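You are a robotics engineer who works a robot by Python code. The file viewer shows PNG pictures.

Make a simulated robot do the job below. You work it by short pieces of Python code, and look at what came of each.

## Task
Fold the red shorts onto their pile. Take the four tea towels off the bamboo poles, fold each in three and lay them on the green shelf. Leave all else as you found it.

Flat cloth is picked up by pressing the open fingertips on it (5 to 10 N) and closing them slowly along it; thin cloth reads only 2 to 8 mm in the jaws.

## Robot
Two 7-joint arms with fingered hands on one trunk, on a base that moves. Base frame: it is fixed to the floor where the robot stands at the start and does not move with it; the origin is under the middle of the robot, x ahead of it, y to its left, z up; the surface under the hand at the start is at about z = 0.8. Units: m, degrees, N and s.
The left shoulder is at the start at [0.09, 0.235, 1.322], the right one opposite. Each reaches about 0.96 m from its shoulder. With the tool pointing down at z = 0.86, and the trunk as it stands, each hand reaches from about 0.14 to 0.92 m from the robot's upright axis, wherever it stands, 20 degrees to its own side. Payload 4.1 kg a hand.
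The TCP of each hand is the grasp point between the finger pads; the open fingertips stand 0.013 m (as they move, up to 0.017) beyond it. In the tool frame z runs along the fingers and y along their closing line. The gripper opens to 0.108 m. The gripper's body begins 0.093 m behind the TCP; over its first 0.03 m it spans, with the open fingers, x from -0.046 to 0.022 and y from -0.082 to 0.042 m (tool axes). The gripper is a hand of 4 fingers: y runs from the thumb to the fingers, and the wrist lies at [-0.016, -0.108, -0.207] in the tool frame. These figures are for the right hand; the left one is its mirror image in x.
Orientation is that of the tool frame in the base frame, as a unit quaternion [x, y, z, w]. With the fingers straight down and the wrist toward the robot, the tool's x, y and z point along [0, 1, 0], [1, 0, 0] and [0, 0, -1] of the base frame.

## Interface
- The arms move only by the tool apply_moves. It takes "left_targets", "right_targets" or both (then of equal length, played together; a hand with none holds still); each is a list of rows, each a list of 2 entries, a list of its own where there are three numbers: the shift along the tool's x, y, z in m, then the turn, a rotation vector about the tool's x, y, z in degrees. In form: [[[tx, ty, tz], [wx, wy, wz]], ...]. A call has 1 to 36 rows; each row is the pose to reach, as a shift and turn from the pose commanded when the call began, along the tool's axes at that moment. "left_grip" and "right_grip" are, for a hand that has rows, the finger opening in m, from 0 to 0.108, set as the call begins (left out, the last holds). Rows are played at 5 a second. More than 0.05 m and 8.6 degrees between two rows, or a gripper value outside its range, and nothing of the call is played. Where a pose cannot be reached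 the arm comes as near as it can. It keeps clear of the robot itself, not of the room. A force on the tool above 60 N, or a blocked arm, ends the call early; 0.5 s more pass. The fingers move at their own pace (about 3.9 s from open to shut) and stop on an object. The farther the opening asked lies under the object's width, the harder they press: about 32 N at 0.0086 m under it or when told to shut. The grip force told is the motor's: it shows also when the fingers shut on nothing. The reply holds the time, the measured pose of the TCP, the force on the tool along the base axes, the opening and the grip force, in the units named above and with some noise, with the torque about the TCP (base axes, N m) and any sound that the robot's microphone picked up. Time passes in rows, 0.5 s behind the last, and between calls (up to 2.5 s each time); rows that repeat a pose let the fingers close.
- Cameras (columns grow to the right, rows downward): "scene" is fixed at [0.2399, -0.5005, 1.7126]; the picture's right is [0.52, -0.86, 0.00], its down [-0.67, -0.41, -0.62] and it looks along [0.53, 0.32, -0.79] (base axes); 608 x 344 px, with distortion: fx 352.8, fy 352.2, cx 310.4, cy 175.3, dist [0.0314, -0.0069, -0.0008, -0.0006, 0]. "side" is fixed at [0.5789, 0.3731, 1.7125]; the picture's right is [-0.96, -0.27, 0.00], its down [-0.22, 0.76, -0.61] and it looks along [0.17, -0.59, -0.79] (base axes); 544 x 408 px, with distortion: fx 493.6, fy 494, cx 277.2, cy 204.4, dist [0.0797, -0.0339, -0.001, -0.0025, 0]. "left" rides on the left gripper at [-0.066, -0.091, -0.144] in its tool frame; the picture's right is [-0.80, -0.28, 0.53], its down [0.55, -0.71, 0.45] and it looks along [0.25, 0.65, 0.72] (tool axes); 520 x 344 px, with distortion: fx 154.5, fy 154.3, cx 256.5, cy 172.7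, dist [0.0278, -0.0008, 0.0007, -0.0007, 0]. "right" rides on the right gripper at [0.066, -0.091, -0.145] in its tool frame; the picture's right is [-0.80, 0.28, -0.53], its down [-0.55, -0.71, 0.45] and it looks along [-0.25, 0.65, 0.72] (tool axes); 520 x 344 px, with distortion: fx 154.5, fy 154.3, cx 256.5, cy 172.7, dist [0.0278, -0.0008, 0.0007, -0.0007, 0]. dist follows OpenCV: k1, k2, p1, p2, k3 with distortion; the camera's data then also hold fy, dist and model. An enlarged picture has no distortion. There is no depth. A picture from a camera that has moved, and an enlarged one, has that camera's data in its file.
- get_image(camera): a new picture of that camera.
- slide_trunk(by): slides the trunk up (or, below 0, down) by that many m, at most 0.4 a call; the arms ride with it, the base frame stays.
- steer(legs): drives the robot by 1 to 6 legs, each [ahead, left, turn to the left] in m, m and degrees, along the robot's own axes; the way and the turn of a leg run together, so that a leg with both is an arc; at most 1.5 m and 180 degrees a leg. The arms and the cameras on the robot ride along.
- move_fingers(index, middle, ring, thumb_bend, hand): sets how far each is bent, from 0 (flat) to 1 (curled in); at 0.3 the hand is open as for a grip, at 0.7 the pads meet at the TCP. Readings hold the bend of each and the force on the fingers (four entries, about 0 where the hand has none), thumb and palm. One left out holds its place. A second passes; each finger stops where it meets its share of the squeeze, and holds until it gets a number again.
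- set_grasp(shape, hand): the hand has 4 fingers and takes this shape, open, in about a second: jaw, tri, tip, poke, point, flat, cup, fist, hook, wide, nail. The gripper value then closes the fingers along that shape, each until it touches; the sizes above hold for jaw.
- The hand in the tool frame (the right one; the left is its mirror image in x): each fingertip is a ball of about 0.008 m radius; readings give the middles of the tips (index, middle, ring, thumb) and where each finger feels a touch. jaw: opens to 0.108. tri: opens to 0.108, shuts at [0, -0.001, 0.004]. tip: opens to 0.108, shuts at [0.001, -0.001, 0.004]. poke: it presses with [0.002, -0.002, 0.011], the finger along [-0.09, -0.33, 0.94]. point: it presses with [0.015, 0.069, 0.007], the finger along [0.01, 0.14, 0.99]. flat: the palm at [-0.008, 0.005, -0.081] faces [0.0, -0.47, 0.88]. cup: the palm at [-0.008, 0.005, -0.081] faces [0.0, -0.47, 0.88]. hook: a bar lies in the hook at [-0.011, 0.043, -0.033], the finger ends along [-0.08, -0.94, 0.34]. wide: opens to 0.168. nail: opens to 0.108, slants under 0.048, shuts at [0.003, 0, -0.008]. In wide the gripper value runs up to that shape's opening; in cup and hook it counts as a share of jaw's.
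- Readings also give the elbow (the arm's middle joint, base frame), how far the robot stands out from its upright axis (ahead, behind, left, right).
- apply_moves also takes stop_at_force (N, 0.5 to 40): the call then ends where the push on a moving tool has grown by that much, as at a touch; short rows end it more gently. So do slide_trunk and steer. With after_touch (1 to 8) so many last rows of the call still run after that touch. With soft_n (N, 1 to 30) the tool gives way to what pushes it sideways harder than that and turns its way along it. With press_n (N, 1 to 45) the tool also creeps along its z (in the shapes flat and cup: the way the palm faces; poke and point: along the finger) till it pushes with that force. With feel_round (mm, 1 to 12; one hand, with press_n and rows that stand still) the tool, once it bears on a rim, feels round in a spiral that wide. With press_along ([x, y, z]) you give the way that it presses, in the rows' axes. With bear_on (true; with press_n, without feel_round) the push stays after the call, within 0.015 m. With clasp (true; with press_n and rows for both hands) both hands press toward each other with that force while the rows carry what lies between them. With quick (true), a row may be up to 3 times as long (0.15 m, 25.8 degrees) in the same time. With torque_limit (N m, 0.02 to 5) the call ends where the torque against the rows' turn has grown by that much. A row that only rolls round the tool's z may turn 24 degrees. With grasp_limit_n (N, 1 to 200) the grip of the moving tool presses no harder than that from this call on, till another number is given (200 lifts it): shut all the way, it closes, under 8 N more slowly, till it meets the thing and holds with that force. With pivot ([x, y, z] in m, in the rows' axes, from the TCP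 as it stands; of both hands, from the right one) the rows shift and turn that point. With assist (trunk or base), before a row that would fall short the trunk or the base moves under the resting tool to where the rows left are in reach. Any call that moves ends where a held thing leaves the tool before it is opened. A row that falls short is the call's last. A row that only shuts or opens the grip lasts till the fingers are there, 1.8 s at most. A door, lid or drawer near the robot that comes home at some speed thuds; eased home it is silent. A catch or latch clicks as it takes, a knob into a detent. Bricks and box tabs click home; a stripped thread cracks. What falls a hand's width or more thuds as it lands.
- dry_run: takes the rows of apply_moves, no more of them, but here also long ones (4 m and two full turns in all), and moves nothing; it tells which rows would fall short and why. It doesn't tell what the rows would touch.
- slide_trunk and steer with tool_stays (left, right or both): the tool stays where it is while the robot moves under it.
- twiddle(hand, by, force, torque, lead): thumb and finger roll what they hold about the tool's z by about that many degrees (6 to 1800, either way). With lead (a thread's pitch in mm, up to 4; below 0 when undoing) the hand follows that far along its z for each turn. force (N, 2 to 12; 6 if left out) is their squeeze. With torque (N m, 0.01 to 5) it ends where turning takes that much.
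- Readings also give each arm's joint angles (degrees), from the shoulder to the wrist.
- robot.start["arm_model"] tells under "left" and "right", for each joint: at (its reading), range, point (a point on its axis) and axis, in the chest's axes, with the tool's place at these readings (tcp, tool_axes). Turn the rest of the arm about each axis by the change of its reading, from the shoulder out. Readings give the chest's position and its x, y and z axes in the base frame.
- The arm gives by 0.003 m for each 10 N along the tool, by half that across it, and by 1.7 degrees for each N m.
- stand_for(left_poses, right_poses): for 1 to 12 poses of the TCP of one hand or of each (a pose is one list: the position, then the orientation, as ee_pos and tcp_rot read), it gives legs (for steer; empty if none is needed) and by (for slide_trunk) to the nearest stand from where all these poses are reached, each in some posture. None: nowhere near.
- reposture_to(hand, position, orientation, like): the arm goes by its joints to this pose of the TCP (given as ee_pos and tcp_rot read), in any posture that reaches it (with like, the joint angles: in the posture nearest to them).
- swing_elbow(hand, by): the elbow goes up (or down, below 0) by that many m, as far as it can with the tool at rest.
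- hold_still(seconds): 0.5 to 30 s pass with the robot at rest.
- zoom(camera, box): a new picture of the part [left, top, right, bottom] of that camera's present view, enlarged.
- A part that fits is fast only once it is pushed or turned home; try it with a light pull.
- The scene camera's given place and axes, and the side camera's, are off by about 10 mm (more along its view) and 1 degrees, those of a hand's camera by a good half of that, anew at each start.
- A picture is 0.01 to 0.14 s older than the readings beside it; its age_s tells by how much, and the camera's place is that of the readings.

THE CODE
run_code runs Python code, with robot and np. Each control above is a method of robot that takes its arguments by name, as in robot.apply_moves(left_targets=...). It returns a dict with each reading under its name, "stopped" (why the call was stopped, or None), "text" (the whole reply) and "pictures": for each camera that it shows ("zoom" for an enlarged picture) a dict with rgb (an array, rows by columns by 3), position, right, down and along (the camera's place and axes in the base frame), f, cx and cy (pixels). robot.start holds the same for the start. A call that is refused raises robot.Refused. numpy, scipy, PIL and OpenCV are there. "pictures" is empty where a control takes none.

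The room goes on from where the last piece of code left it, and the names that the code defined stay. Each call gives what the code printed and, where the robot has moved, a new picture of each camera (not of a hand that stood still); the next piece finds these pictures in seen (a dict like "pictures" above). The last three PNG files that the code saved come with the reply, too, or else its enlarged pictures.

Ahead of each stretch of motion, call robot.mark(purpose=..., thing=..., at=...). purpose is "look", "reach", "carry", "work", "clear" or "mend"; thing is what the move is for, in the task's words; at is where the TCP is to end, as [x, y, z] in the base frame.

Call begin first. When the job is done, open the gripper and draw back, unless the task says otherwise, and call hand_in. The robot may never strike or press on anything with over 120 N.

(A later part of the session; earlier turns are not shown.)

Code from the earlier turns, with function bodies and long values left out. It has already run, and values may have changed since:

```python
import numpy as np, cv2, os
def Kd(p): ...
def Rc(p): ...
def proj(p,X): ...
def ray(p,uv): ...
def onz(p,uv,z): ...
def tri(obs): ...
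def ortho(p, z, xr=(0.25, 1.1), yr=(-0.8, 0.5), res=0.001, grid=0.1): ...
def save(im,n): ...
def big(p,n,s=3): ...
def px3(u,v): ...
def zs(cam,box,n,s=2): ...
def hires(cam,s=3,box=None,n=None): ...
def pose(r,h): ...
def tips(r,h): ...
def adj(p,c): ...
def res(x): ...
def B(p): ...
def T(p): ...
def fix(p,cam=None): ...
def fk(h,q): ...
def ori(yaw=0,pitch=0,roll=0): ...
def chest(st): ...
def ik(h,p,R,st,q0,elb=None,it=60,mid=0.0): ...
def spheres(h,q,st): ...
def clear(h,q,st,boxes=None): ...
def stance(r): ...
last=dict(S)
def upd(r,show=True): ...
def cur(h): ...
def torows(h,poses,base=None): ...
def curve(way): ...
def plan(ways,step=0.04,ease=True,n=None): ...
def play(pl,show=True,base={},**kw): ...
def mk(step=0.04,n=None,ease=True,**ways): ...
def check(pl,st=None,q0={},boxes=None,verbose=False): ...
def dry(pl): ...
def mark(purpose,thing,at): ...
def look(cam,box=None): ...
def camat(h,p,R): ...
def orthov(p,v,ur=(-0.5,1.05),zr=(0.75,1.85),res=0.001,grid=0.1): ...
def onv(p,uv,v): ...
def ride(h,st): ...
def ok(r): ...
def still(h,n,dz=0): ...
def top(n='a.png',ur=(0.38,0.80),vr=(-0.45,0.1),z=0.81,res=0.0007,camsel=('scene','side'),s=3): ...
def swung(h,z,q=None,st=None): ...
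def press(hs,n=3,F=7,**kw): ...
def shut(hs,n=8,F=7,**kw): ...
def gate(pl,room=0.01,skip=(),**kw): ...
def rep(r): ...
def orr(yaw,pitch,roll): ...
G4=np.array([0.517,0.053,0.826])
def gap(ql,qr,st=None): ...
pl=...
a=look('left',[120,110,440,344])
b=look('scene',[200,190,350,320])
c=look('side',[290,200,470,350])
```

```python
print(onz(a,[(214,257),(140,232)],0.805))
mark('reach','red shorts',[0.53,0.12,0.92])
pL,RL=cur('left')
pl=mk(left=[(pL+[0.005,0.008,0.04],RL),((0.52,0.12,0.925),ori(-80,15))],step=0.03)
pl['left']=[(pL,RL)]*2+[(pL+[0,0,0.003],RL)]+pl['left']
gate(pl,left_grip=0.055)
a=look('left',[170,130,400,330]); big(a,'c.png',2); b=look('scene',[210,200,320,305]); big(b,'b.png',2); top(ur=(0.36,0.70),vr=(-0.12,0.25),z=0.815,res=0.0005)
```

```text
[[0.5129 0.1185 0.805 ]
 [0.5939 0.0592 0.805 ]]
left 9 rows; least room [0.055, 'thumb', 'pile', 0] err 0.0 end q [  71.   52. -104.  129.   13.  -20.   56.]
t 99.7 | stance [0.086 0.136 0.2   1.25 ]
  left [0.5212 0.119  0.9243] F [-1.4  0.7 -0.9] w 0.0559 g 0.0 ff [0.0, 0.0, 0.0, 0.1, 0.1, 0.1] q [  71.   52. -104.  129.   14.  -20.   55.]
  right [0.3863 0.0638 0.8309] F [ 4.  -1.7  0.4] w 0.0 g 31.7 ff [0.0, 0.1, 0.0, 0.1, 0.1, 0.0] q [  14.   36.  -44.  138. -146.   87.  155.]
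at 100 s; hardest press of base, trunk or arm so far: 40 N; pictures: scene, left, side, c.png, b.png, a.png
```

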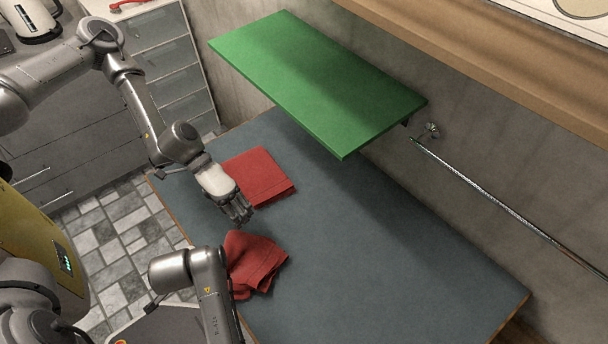

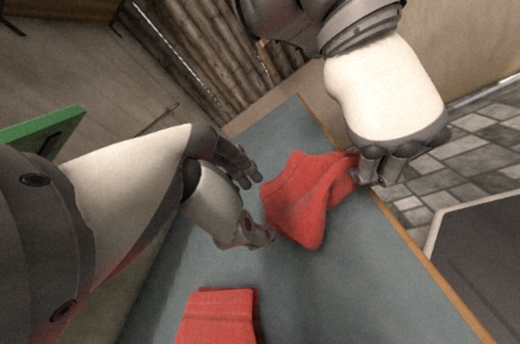

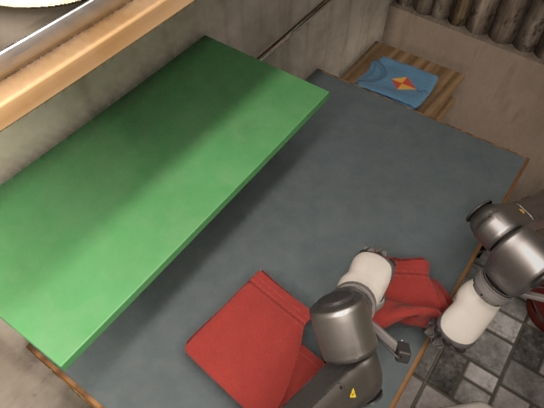

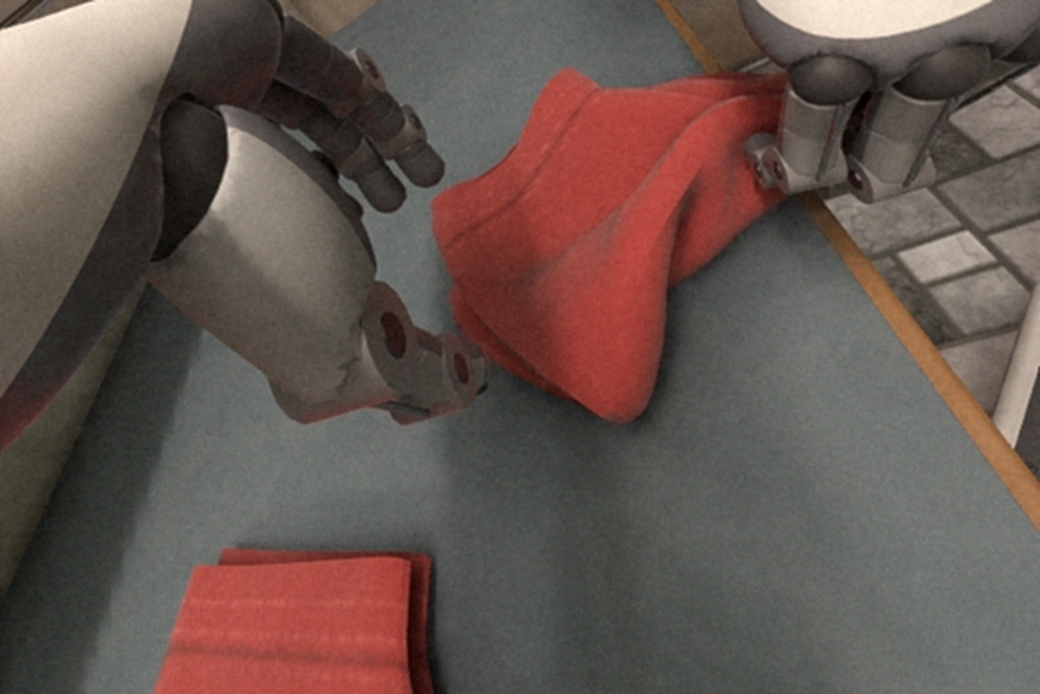

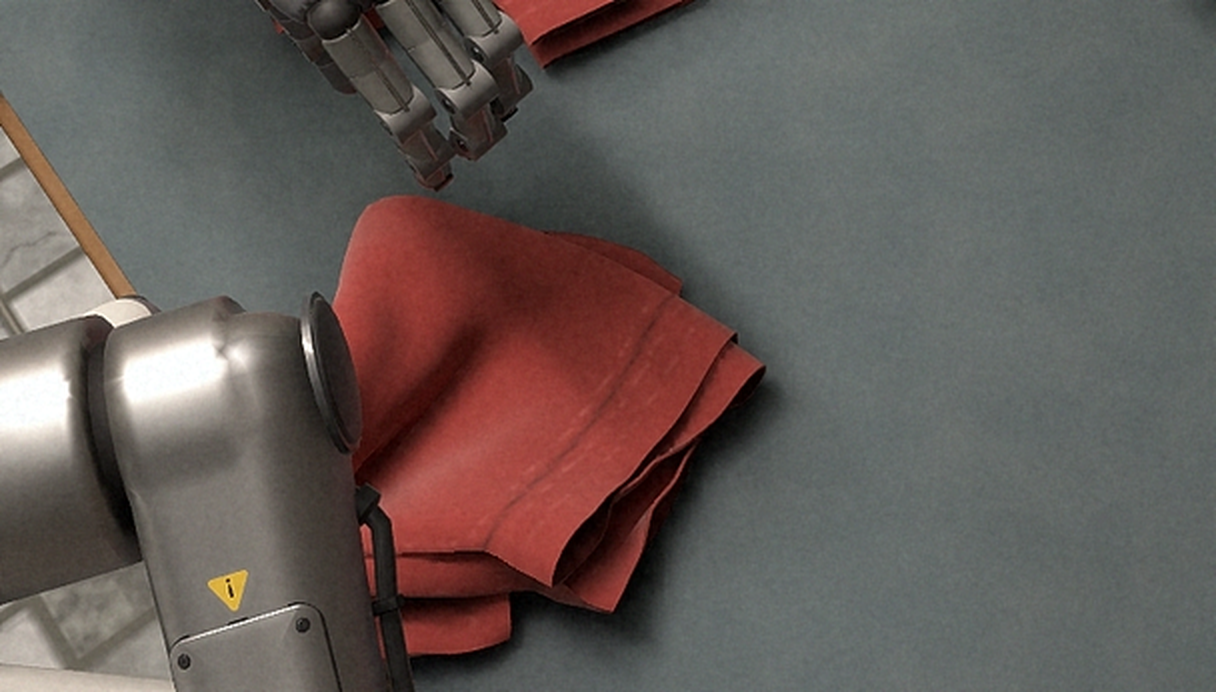

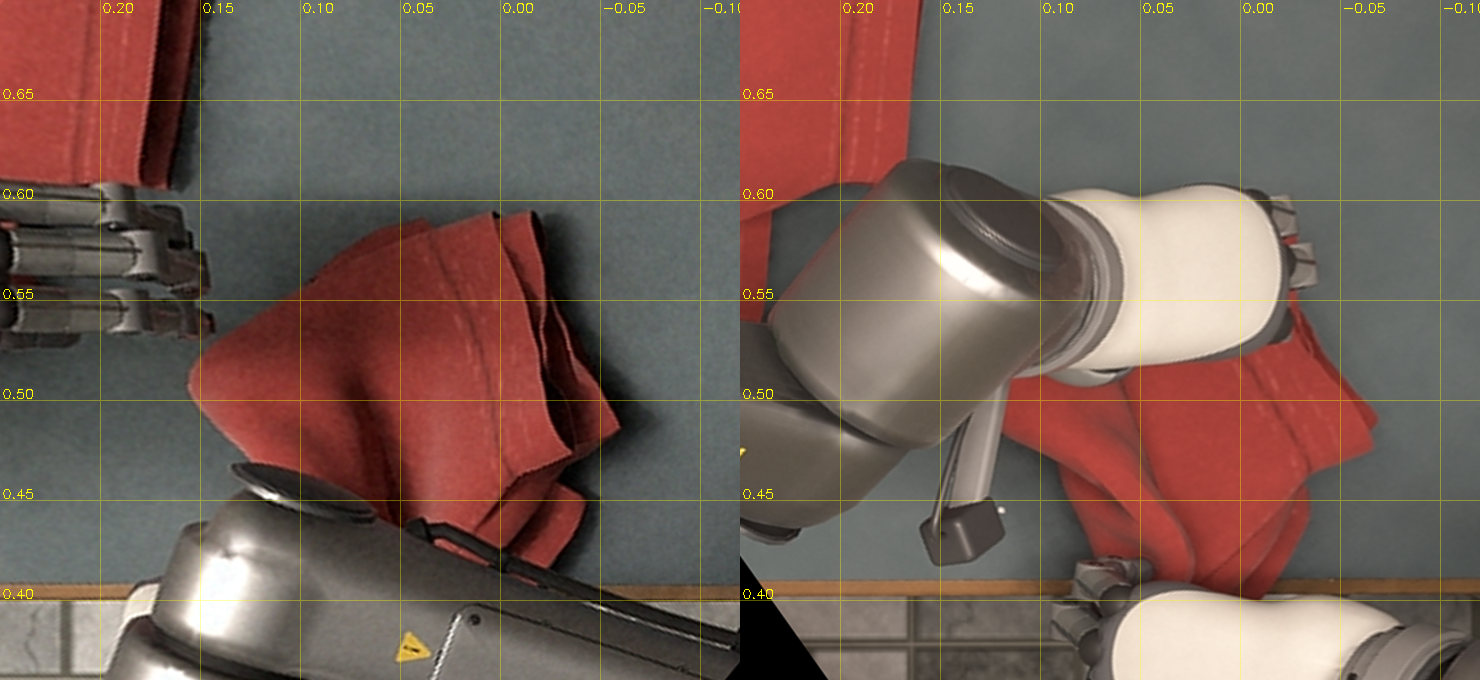

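```python
print(tri([(a,np.array((312.,211))),(b,np.array((195.,99)))]))
G5=np.array([0.500,0.114,0.822])
mark('reach','red shorts',G5)
pl=mk(left=[(G5+[0.002,0.001,0.045],ori(-52,9)),(G5,ori(-45,8))],step=0.03)
q=check(pl); print(gap(q['left'],last['right_joint angles']))
assert gap(q['left'],last['right_joint angles'])[0]>0.01
gate(pl)
ok(upd(robot.apply_moves(left_targets=still('',3,0.003),press_n=7)))
print(T(tips(last,'left')))
a=look('left',[180,130,360,290]); big(a,'a.png',2)
```

```text
(array([0.5084, 0.1428, 0.828 ]), [8.2, 7.2])
left 9 rows; least room (np.float64(0.034), 'knuckle', 'pile', 8) err 0.0 end q [ 49.  39. -98. 127.  -4. -62.  77.]
(0.004, 'cam', 'palm')
Traceback (most recent call last):
  File "code55", line 6, in <module>
    assert gap(q['left'],last['right_joint angles'])[0]>0.01
           ^^^^^^^^^^^^^^^^^^^^^^^^^^^^^^^^^^^^^^^^^^^^^^^^^
AssertionError
at 100 s; hardest press of base, trunk or arm so far: 40 N; pictures: none, as the robot has not moved
```

```python
G5=np.array([0.497,0.115,0.822])
pl=mk(left=[(G5+[0.002,0.001,0.045],ori(-65,9)),(G5,ori(-62,8))],step=0.03)
q=check(pl); print(gap(q['left'],last['right_joint angles']))
assert gap(q['left'],last['right_joint angles'])[0]>0.015
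gate(pl,left_grip=0.06)
ok(upd(robot.apply_moves(left_targets=still('',3,0.003),press_n=7)))
print(T(tips(last,'left')))
a=look('left',[180,130,360,290]); big(a,'a.png',2)
```

```text
left 6 rows; least room (np.float64(0.036), 'palm', 'pile', 5) err 0.0 end q [  54.   43. -101.  125.    2.  -44.   65.]
(0.038, 'cam', 'palm')
left 6 rows; least room [0.036, 'palm', 'pile', 5] err 0.0 end q [  54.   43. -101.  125.    2.  -44.   65.]
t 101.6 | stance [0.085 0.136 0.2   1.25 ]
  left [0.4965 0.1145 0.8221] F [-1.4  1.2  0.6] w 0.0592 g 0.1 ff [0.0, 0.0, 0.1, 0.1, 0.0, 0.1] q [  54.   43. -101.  125.    2.  -44.   65.]
  right [0.3863 0.0638 0.8308] F [ 4.2 -1.6  0.8] w 0.0 g 31.8 ff [0.1, 0.0, 0.0, 0.0, 0.0, 0.0] q [  14.   36.  -44.  138. -146.   87.  155.]
t 102.7 | stance [0.085 0.136 0.2   1.25 ]
  left [0.4964 0.1136 0.8187] F [-3.4  1.   4.4] w 0.0607 g 0.1 ff [0.1, 0.0, 0.0, 0.0, 4.0, 0.0] q [  54.   42. -101.  125.    2.  -44.   66.]
  right [0.3861 0.0638 0.8308] F [ 3.9 -1.3  1.1] w 0.0 g 32.4 ff [0.0, 0.0, 0.1, 0.0, 0.0, 0.1] q [  14.   36.  -44.  138. -146.   87.  155.]
   ['left_touch: [-, -, -, [-0.0005, -0.043, 0.013]]']
[[0.5081 0.0759 0.8206]
 [0.5232 0.0852 0.8201]
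 [0.5381 0.0938 0.8238]
 [0.4818 0.149  0.8106]]
at 103 s; hardest press of base, trunk or arm so far: 40 N; pictures: scene, left, side, a.png
```

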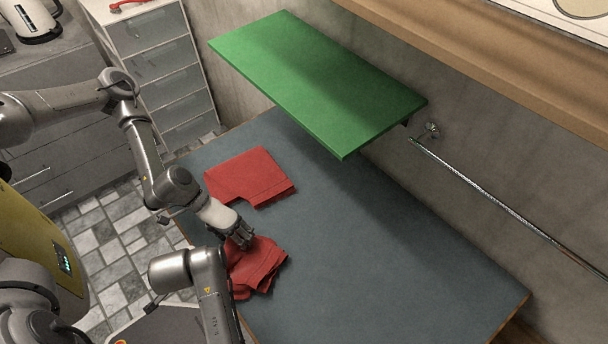

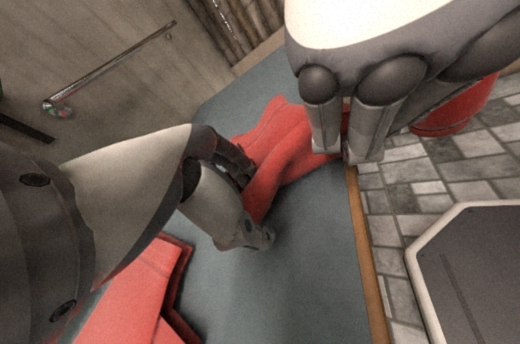

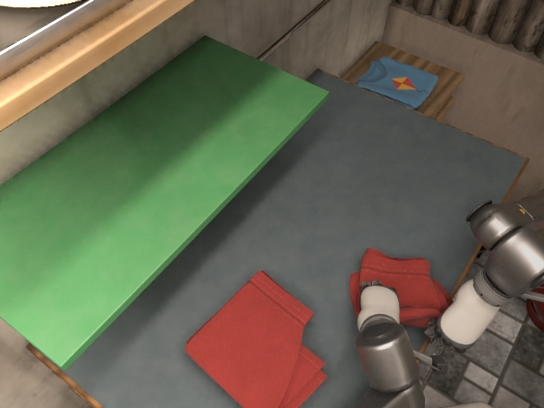

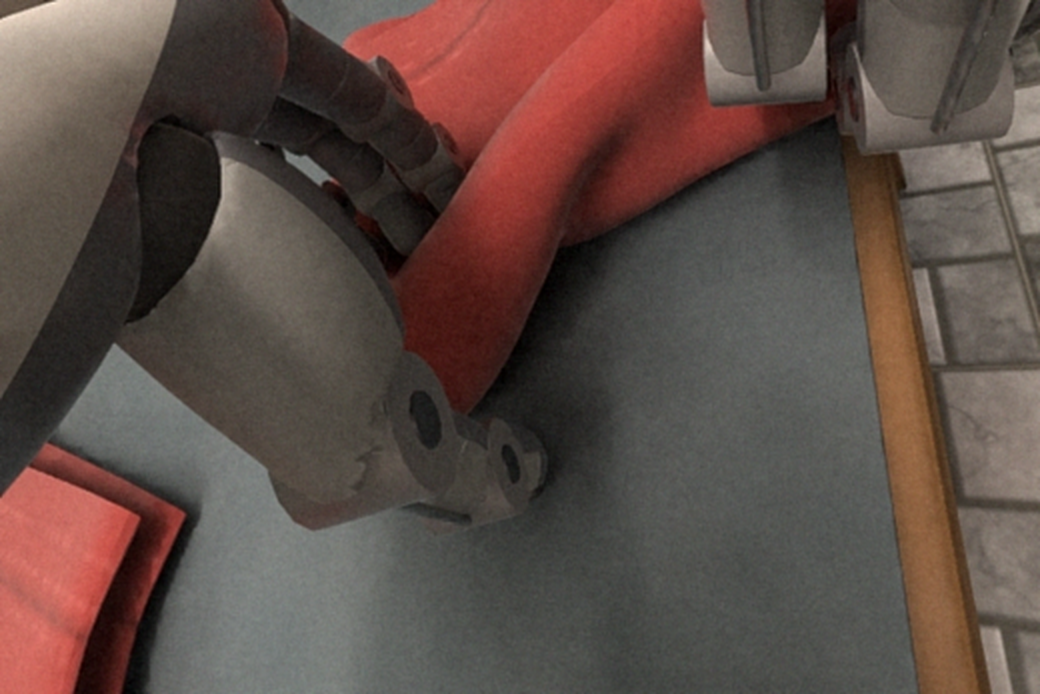

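```python
mark('work','red shorts',G5)
ok(shut(['left'],11))
mark('carry','red shorts',[0.635,0.075,1.01])
pl=mk(left=[((0.515,0.10,0.87),ori(-72,12)),((0.57,0.08,0.95),ori(-88,22)),((0.63,0.07,1.012),ori(-98,38))],
      right=[((0.395,0.07,0.875),ori(90,-10,-14)),((0.44,0.078,0.95),ori(88,-10,-10)),((0.495,0.088,1.01),ori(84,-12,-8))],step=0.025)
gate(pl,room=0.02)
a=look('left',[170,110,470,344]); big(a,'a.png',2); b=look('right',[110,130,400,344]); big(b,'b.png',2); c=look('side',[250,180,430,330]); big(c,'c.png',2)
```

```text
t 107.2 | stance [0.085 0.136 0.2   1.25 ]
  left [0.4967 0.1128 0.8177] F [-1.6 -1.8  7.4] w 0.0067 g 31.9 ff [0.1, 0.0, 0.1, 0.0, 0.0, 0.1] q [  53.   42. -100.  125.    1.  -44.   66.]
  right [0.386  0.0637 0.8309] F [ 3.8 -1.6  1. ] w 0.0 g 32.0 ff [0.0, 0.0, 0.0, 0.0, 0.0, 0.0] q [  14.   36.  -44.  138. -146.   87.  155.]
left 13 rows; least room [0.003, 'wrist', 'shelf', 12] err 0.0 end q [  79.   46. -103.   99.   21.   31.   50.]
Traceback (most recent call last):
  File "code57", line 6, in <module>
    gate(pl,room=0.02)
    ~~~~^^^^^^^^^^^^^^
  File "code40", line 11, in gate
    if worst[0]<min(room,c0-0.003): raise RuntimeError('too close')
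                                    ^^^^^^^^^^^^^^^^^^^^^^^^^^^^^^^
RuntimeError: too close
at 107 s; hardest press of base, trunk or arm so far: 40 N; pictures: scene, left, side
```

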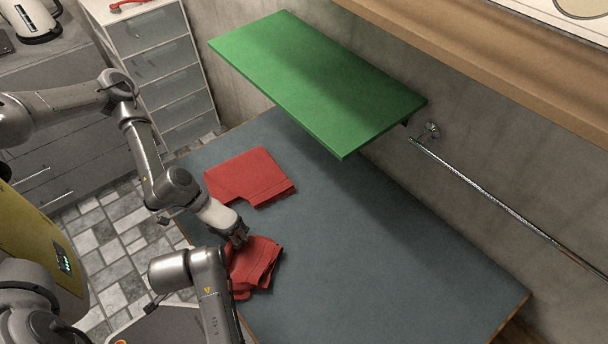

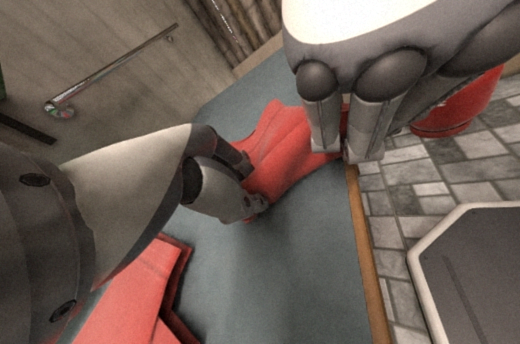

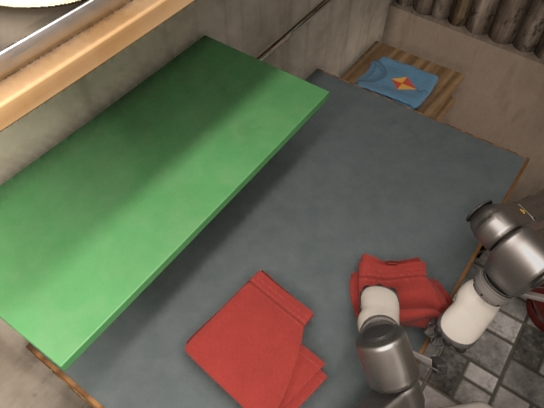

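```python
mark('carry','red shorts',[0.595,0.075,1.01])
pl=mk(left=[((0.512,0.10,0.87),ori(-72,12)),((0.555,0.08,0.95),ori(-86,24)),((0.595,0.072,1.01),ori(-96,40))],
      right=[((0.392,0.07,0.875),ori(90,-10,-14)),((0.425,0.078,0.95),ori(88,-10,-10)),((0.46,0.09,1.008),ori(84,-12,-8))],step=0.025)
gate(pl,room=0.02)
a=look('left',[170,110,470,344]); big(a,'a.png',2); b=look('right',[110,130,400,344]); big(b,'b.png',2); c=look('side',[270,200,450,350]); big(c,'c.png',2)
```

```text
left 13 rows; least room [0.043, 'thumb', 'pile', 0] err 0.0 end q [ 71.  49. -96. 106.  17.  24.  50.]
right 13 rows; least room [0.063, 'knuckle', 'table', 0] err 0.0 end q [  40.   25.  -28.  131. -118.  110.  170.]
t 111.6 | stance [0.087 0.136 0.2   1.25 ]
  left [0.5958 0.0717 1.0062] F [-2.9 -2.4 -4.2] w 0.0058 g 32.2 ff [0.1, 0.0, 0.1, 0.0, 0.0, 0.0] q [ 72.  49. -97. 108.  19.  23.  48.]
  right [0.4608 0.0893 1.008 ] F [ 3.7 -1.9 -0.6] w 0.0 g 32.4 ff [0.0, 0.0, 0.0, 0.0, 0.0, 0.0] q [  42.   27.  -29.  132. -117.  109.  172.]
at 114 s; hardest press of base, trunk or arm so far: 40 N; pictures: scene, right, left, side, a.png, b.png, c.png
```

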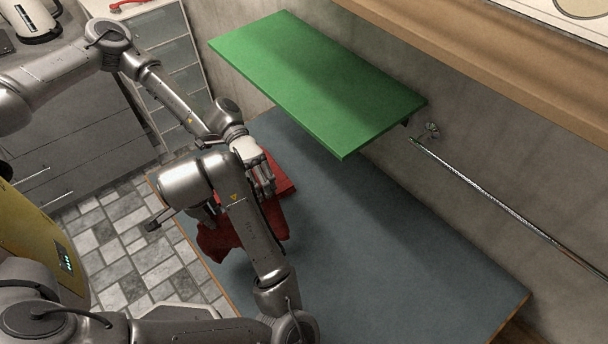

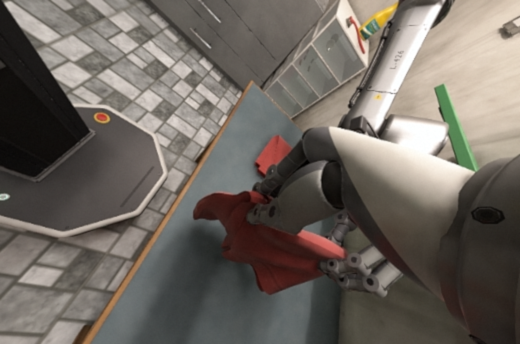

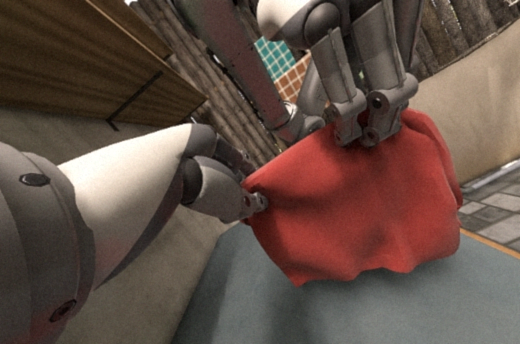

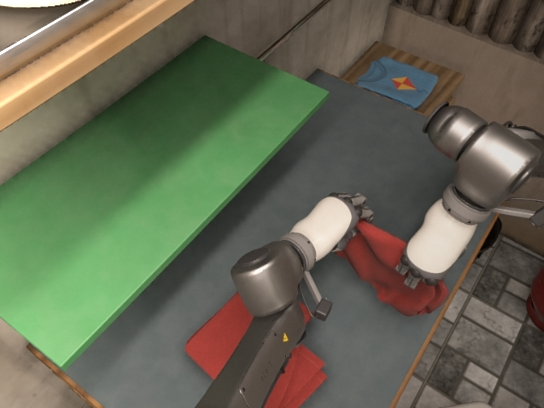

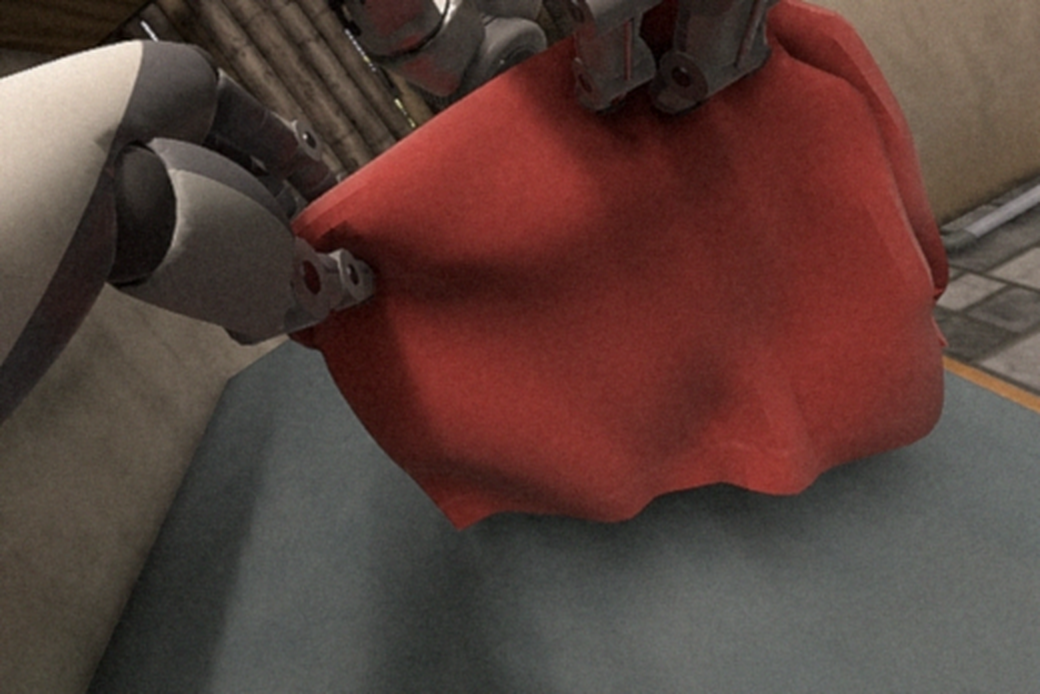

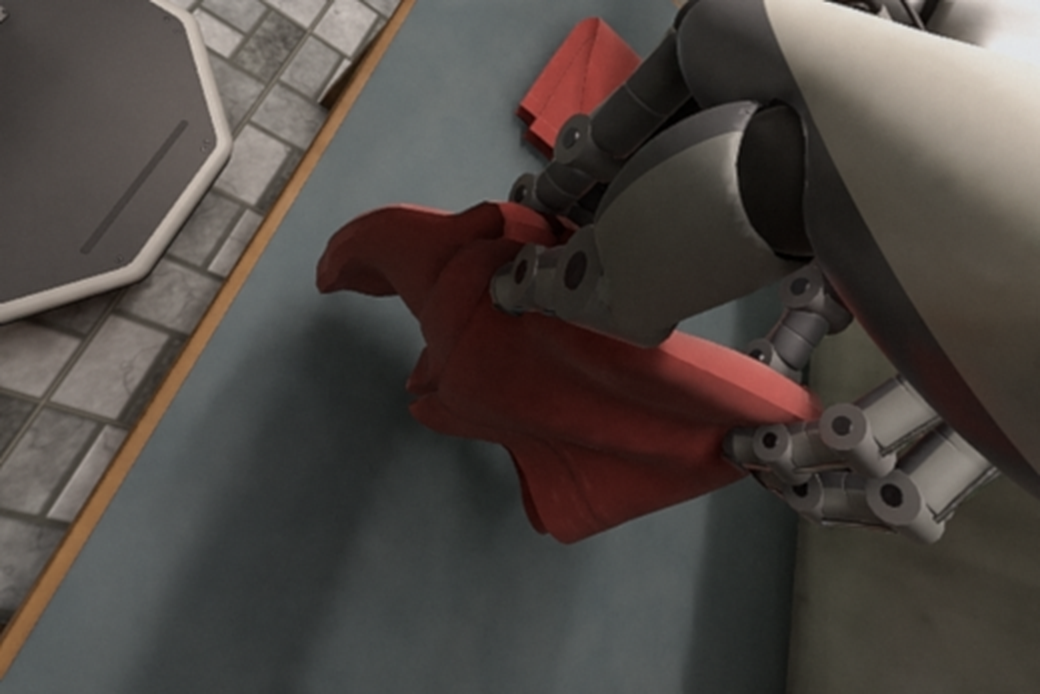

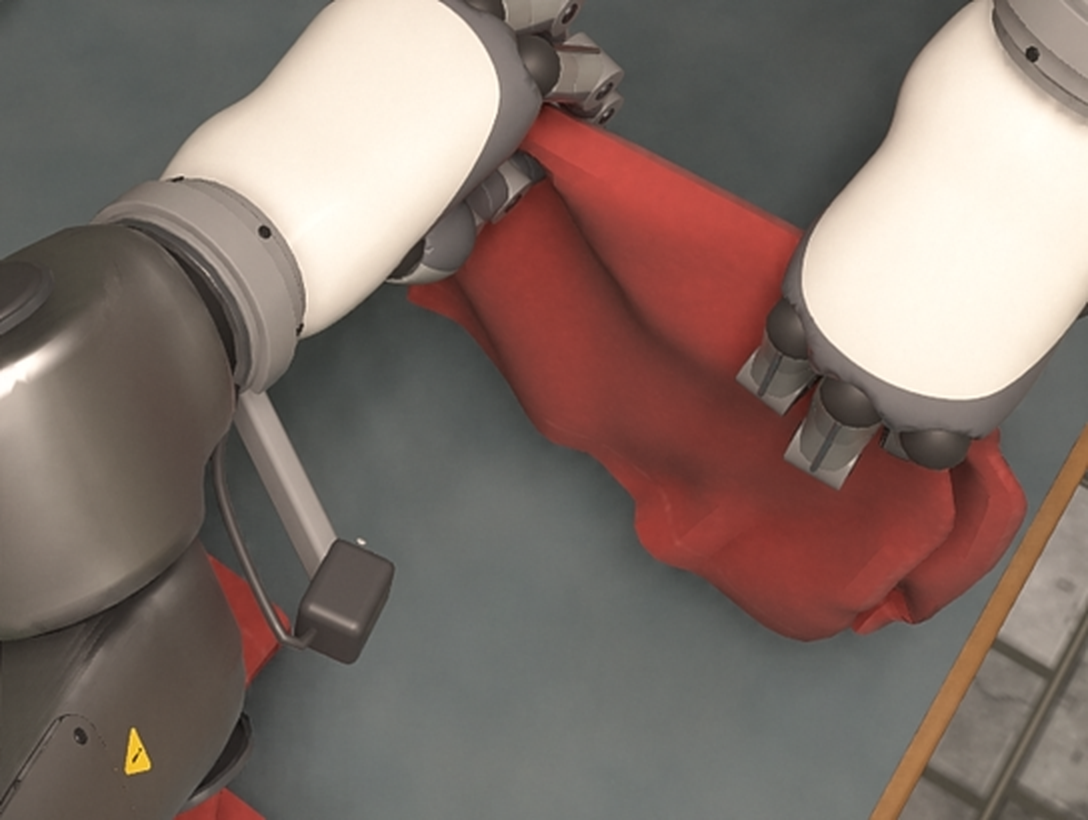

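```python
print('hem inner',tri([(a,np.array((230.,264))),(c,np.array((205.,146)))]))
print('hem mid',tri([(a,np.array((398.,246))),(c,np.array((330.,278)))]))
print('hem near bulge',tri([(a,np.array((465.,217))),(c,np.array((402.,319)))]))
wl=[((0.675,0.10,0.995),ori(-88,58)),((0.705,0.155,0.972),ori(-88,58)),((0.716,0.24,0.935),ori(-88,55)),((0.724,0.305,0.892),ori(-88,52)),((0.729,0.345,0.856),ori(-88,48))]
wr=[(np.array(p)+[-0.135,0.019,0.0],R) for (p,_),R in zip(wl,[ori(84,-12,-8),ori(84,-14,-8),ori(84,-18,-8),ori(84,-24,-8),ori(84,-30,-8)])]
pl=mk(left=wl,right=wr,step=0.028); q=check(pl,verbose=True); dry(pl); print(gap(q['left'],q['right']))
```

```text
hem inner (array([0.6248, 0.0693, 0.8867]), [3.4, 3.9])
hem mid (array([0.5091, 0.0974, 0.8649]), [2.3, 1.4])
hem near bulge (array([0.4565, 0.0838, 0.8421]), [3.0, 1.8])
left 0 [0.609 0.072 1.006] [ 70.  48. -95. 104.  20.  25.  47.] 0.0 (np.float64(0.042), 'wrist', 'shelf', 0)
left 1 [0.63  0.077 1.004] [ 66.  47. -92. 101.  21.  28.  44.] 0.0 (np.float64(0.041), 'wrist', 'shelf', 1)
left 2 [0.649 0.084 1.001] [ 62.  46. -89.  97.  23.  32.  42.] 0.0 (np.float64(0.048), 'wrist', 'shelf', 2)
left 3 [0.666 0.094 0.998] [ 59.  45. -87.  93.  24.  37.  40.] 0.0 (np.float64(0.061), 'wrist', 'shelf', 3)
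left 4 [0.683 0.108 0.992] [ 58.  45. -86.  89.  25.  41.  39.] 0.0 (np.float64(0.061), 'knuckle', 'shelf', 4)
left 5 [0.696 0.13  0.983] [ 58.  45. -88.  85.  25.  46.  40.] 0.0 (np.float64(0.064), 'knuckle', 'shelf', 5)
left 6 [0.705 0.154 0.972] [ 58.  46. -89.  81.  25.  51.  41.] 0.0 (np.float64(0.054), 'cap', 'pile', 6)
left 7 [0.709 0.18  0.962] [ 58.  47. -90.  79.  24.  54.  41.] 0.0 (np.float64(0.048), 'cap', 'pile', 7)
left 8 [0.712 0.205 0.951] [ 58.  48. -92.  76.  23.  57.  42.] 0.0 (np.float64(0.049), 'cap', 'pile', 8)
left 9 [0.715 0.231 0.94 ] [ 57.  49. -93.  73.  23.  61.  42.] 0.0 (np.float64(0.056), 'cap', 'pile', 9)
left 10 [0.718 0.255 0.927] [ 57.  49. -94.  69.  22.  64.  43.] 0.0 (np.float64(0.056), 'cap', 'table', 10)
left 11 [0.721 0.278 0.912] [ 56.  49. -96.  65.  22.  68.  43.] 0.0 (np.float64(0.045), 'cap', 'table', 11)
left 12 [0.723 0.301 0.895] [ 56.  48. -97.  60.  21.  71.  43.] 0.0 (np.float64(0.034), 'cap', 'table', 12)
left 13 [0.726 0.322 0.878] [ 55.  47. -99.  54.  21.  75.  43.] 0.0 (np.float64(0.028), 'cap', 'table', 13)
left 14 [0.728 0.337 0.864] [  55.   45. -100.   50.   21.   77.   44.] 0.0 (np.float64(0.022), 'thumb', 'pile', 14)
left 15 [0.729 0.345 0.856] [  54.   45. -101.   47.   21.   79.   44.] 0.0 (np.float64(0.021), 'thumb', 'pile', 15)
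left 16 rows; least room (np.float64(0.021), 'thumb', 'pile', 15) err 0.0 end q [  54.   45. -101.   47.   21.   79.   44.]
right 0 [0.474 0.09  1.008] [  42.   27.  -29.  129. -117.  107.  170.] 0.0 (np.float64(0.146), 'elbow', 'table', 0)
right 1 [0.495 0.095 1.006] [  43.   27.  -29.  125. -118.  106.  167.] 0.0 (np.float64(0.149), 'elbow', 'table', 1)
right 2 [0.514 0.102 1.002] [  43.   27.  -30.  121. -118.  104.  164.] 0.0 (np.float64(0.137), 'cap', 'shelf', 2)
right 3 [0.531 0.112 0.998] [  44.   26.  -30.  118. -120.  103.  162.] 0.0 (np.float64(0.12), 'cap', 'shelf', 3)
right 4 [0.548 0.127 0.992] [  46.   24.  -32.  114. -121.  102.  161.] 0.0 (np.float64(0.103), 'cap', 'shelf', 4)
right 5 [0.561 0.149 0.982] [  47.   22.  -34.  109. -123.  100.  160.] 0.0 (np.float64(0.087), 'cap', 'shelf', 5)
right 6 [0.57  0.173 0.972] [  49.   19.  -36.  105. -126.   99.  160.] 0.0 (np.float64(0.075), 'cap', 'shelf', 6)
right 7 [0.574 0.199 0.962] [  50.   16.  -38.  101. -128.   98.  160.] 0.0 (np.float64(0.067), 'cap', 'shelf', 7)
right 8 [0.577 0.224 0.951] [  52.   12.  -40.   97. -130.   97.  160.] 0.0 (np.float64(0.061), 'cap', 'shelf', 8)
right 9 [0.58 0.25 0.94] [  53.    9.  -42.   92. -132.   96.  160.] 0.0 (np.float64(0.056), 'cap', 'shelf', 9)
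right 10 [0.583 0.274 0.927] [  54.    6.  -43.   87. -134.   95.  159.] 0.0 (np.float64(0.05), 'cap', 'shelf', 10)
right 11 [0.586 0.297 0.912] [  56.    2.  -45.   81. -136.   94.  159.] 0.0 (np.float64(0.047), 'cap', 'shelf', 11)
right 12 [0.588 0.32  0.895] [  58.   -2.  -46.   74. -138.   92.  158.] 0.0 (np.float64(0.043), 'cap', 'shelf', 12)
right 13 [0.591 0.341 0.878] [  60.   -6.  -47.   65. -140.   90.  157.] 0.0 (np.float64(0.042), 'cap', 'shelf', 13)
right 14 [0.593 0.356 0.864] [  61.   -9.  -48.   58. -141.   89.  155.] 0.0 (np.float64(0.038), 'knuckle', 'pile', 14)
right 15 [0.594 0.364 0.856] [  63.  -11.  -48.   54. -141.   88.  154.] 0.0 (np.float64(0.033), 'knuckle', 'pile', 15)
right 16 rows; least room (np.float64(0.033), 'knuckle', 'pile', 15) err 0.0 end q [  63.  -11.  -48.   54. -141.   88.  154.]
every row is in reach
left fingertips at the last pose, as now bent (base frame): [[0.789, 0.073, 0.865], [0.808, 0.067, 0.865], [0.827, 0.069, 0.863], [0.801, 0.083, 0.853]]
right fingertips at the last pose, as now bent (base frame): [[0.672, 0.149, 0.85], [0.69, 0.144, 0.849], [0.705, 0.136, 0.862], [0.675, 0.132, 0.859]]
(0.046, 'cam', 'knuckle')
at 114 s; hardest press of base, trunk or arm so far: 40 N; pictures: scene, side
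```

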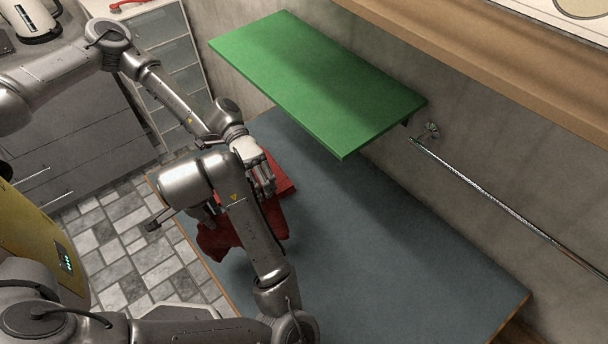

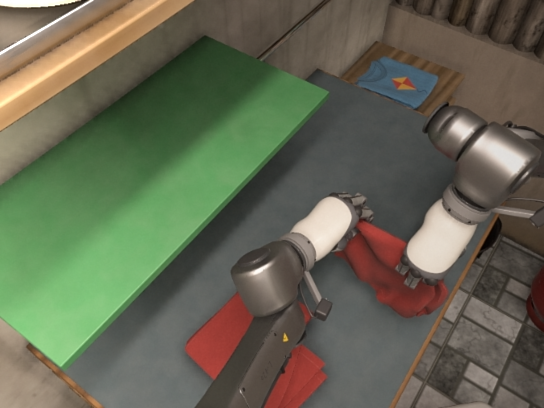

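```python
mark('carry','red shorts',wl[-1][0])
pl=mk(left=wl,right=wr,step=0.022)
gate(pl,room=0.015)
a=look('left',[170,60,440,280]); big(a,'c.png',2); b=look('right',[130,130,400,344]); big(b,'b.png',2); top(ur=(0.46,0.84),vr=(0.08,0.48),z=0.84,res=0.0006)
```

```text
left 20 rows; least room [0.021, 'thumb', 'pile', 19] err 0.0 end q [  54.   45. -101.   47.   21.   79.   44.]
right 20 rows; least room [0.033, 'knuckle', 'pile', 19] err 0.0 end q [  62.  -11.  -48.   54. -142.   88.  154.]
t 119.5 | stance [0.087 0.139 0.2   1.25 ]
  left [0.7303 0.345  0.8553] F [-2.5 -2.5 -1. ] w 0.0056 g 32.1 ff [0.0, 0.1, 0.0, 0.0, 0.0, 0.0] q [ 54.  45. -99.  47.  18.  79.  45.]
  right [0.5938 0.3647 0.8562] F [ 2.2 -2.6  0. ] w 0.0 g 31.9 ff [0.0, 0.1, 0.1, 0.0, 0.1, 0.0] q [  68.   -8.  -57.   54. -130.   83.  159.]
at 120 s; hardest press of base, trunk or arm so far: 40 N; pictures: scene, right, left, side, c.png, b.png, a.png
```

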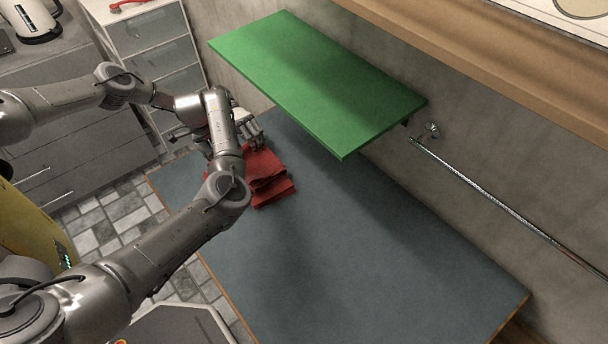

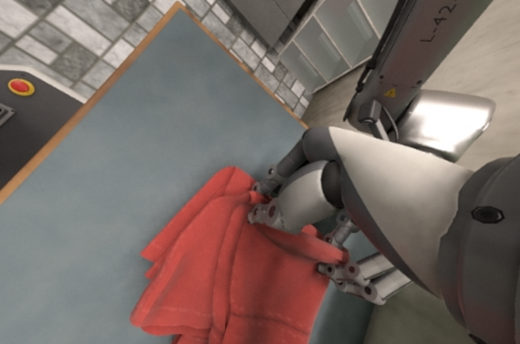

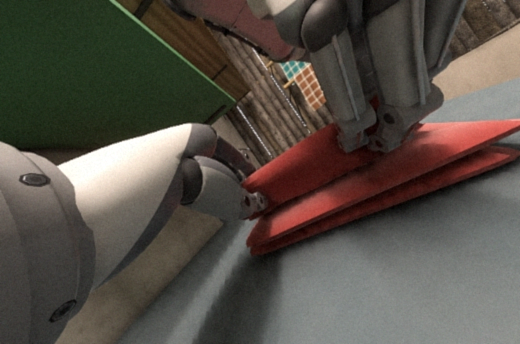

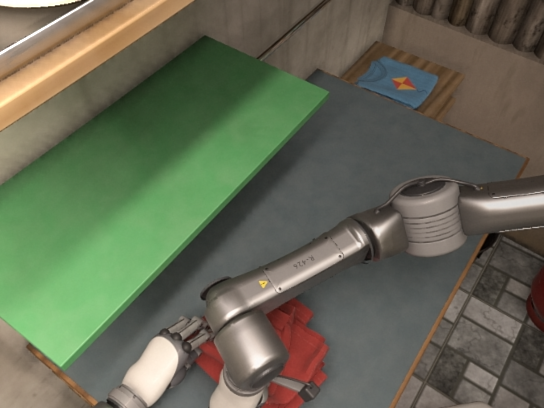

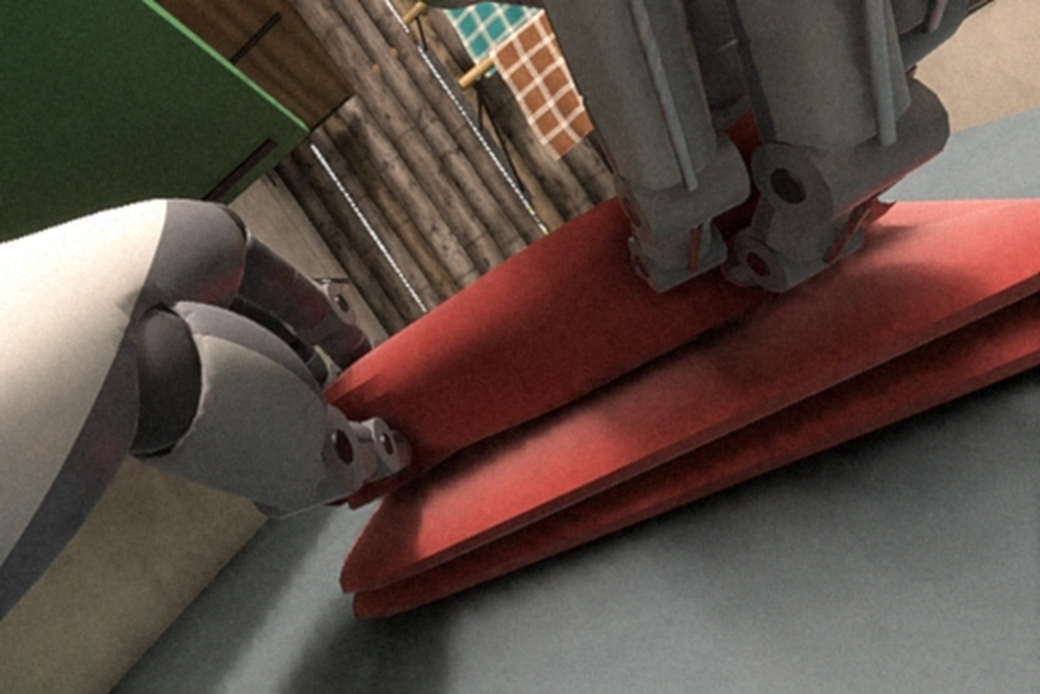

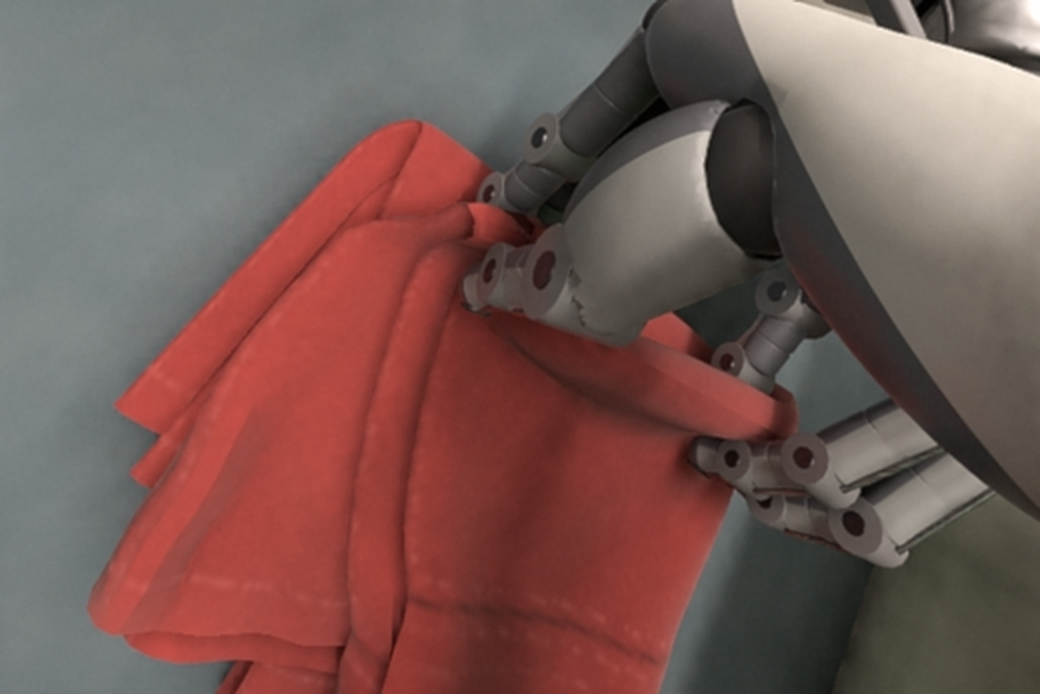

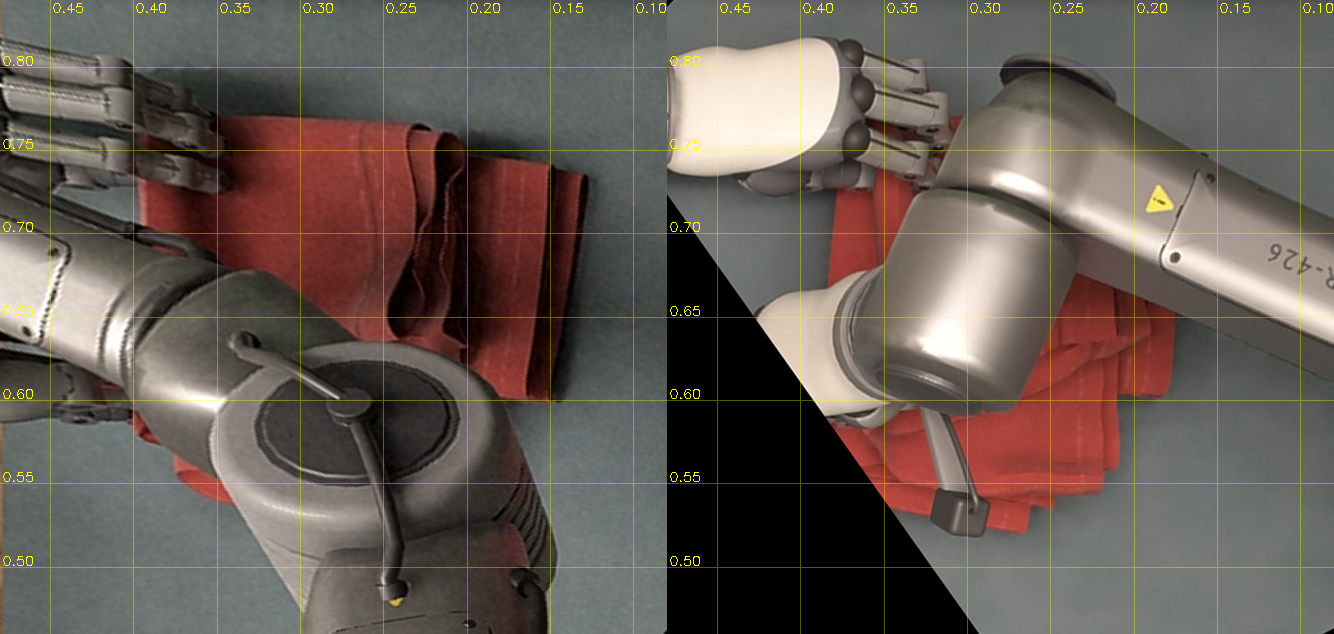

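```python
mark('clear','red shorts',[0.62,0.42,0.95])
pL,RL=cur('left'); pR,RR=cur('right')
pl=mk(left=[(pL+[0,0.04,0.008],RL),(pL+[-0.03,0.075,0.05],ori(-78,45)),((0.60,0.46,0.98),ori(-50,45))],
      right=[(pR+[-0.002,0.035,0.012],RR),(pR+[-0.03,0.03,0.07],ori(84,-22,-10)),((0.50,0.22,0.99),ori(70,0,-20))],step=0.033)
pl={'left':[(pL,RL),(pL+[0,0.002,0],RL),(pL+[0,0.005,0],RL)]+pl['left'],'right':[(pR,RR),(pR+[0,0.002,0],RR),(pR+[0,0.005,0],RR)]+pl['right']}
gate(pl,room=0.012,left_grip=0.036,right_grip=0.036)
b=look('scene',[185,120,315,220]); big(b,'b.png',2); c=look('side',[165,250,350,408]); big(c,'c.png',2); top(ur=(0.46,0.84),vr=(0.08,0.48),z=0.84,res=0.0006)
```

```text
left 15 rows; least room [0.02, 'thumb', 'pile', 0] err 0.0 end q [ 24.  93. -67. 123.  57.  30.   7.]
right 15 rows; least room [0.034, 'knuckle', 'pile', 0] err 0.0 end q [  36.    7.  -35.  129. -154.  106.  170.]
t 123.8 | stance [0.085 0.138 0.2   1.25 ]
  left [0.599  0.4594 0.9809] F [-1.5 -2.2 -2.1] w 0.0367 g 0.1 ff [0.0, 0.0, 0.0, 0.0, 0.0, 0.1] q [ 28.  94. -71. 123.  58.  32.   6.]
  right [0.4989 0.2201 0.9905] F [ 1.  -1.1  1.1] w 0.0355 g 0.0 ff [0.0, 0.1, 0.0, 0.0, 0.1, 0.0] q [  38.    8.  -37.  129. -154.  106.  173.]
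at 124 s; hardest press of base, trunk or arm so far: 40 N; pictures: scene, right, left, side, b.png, c.png, a.png
```

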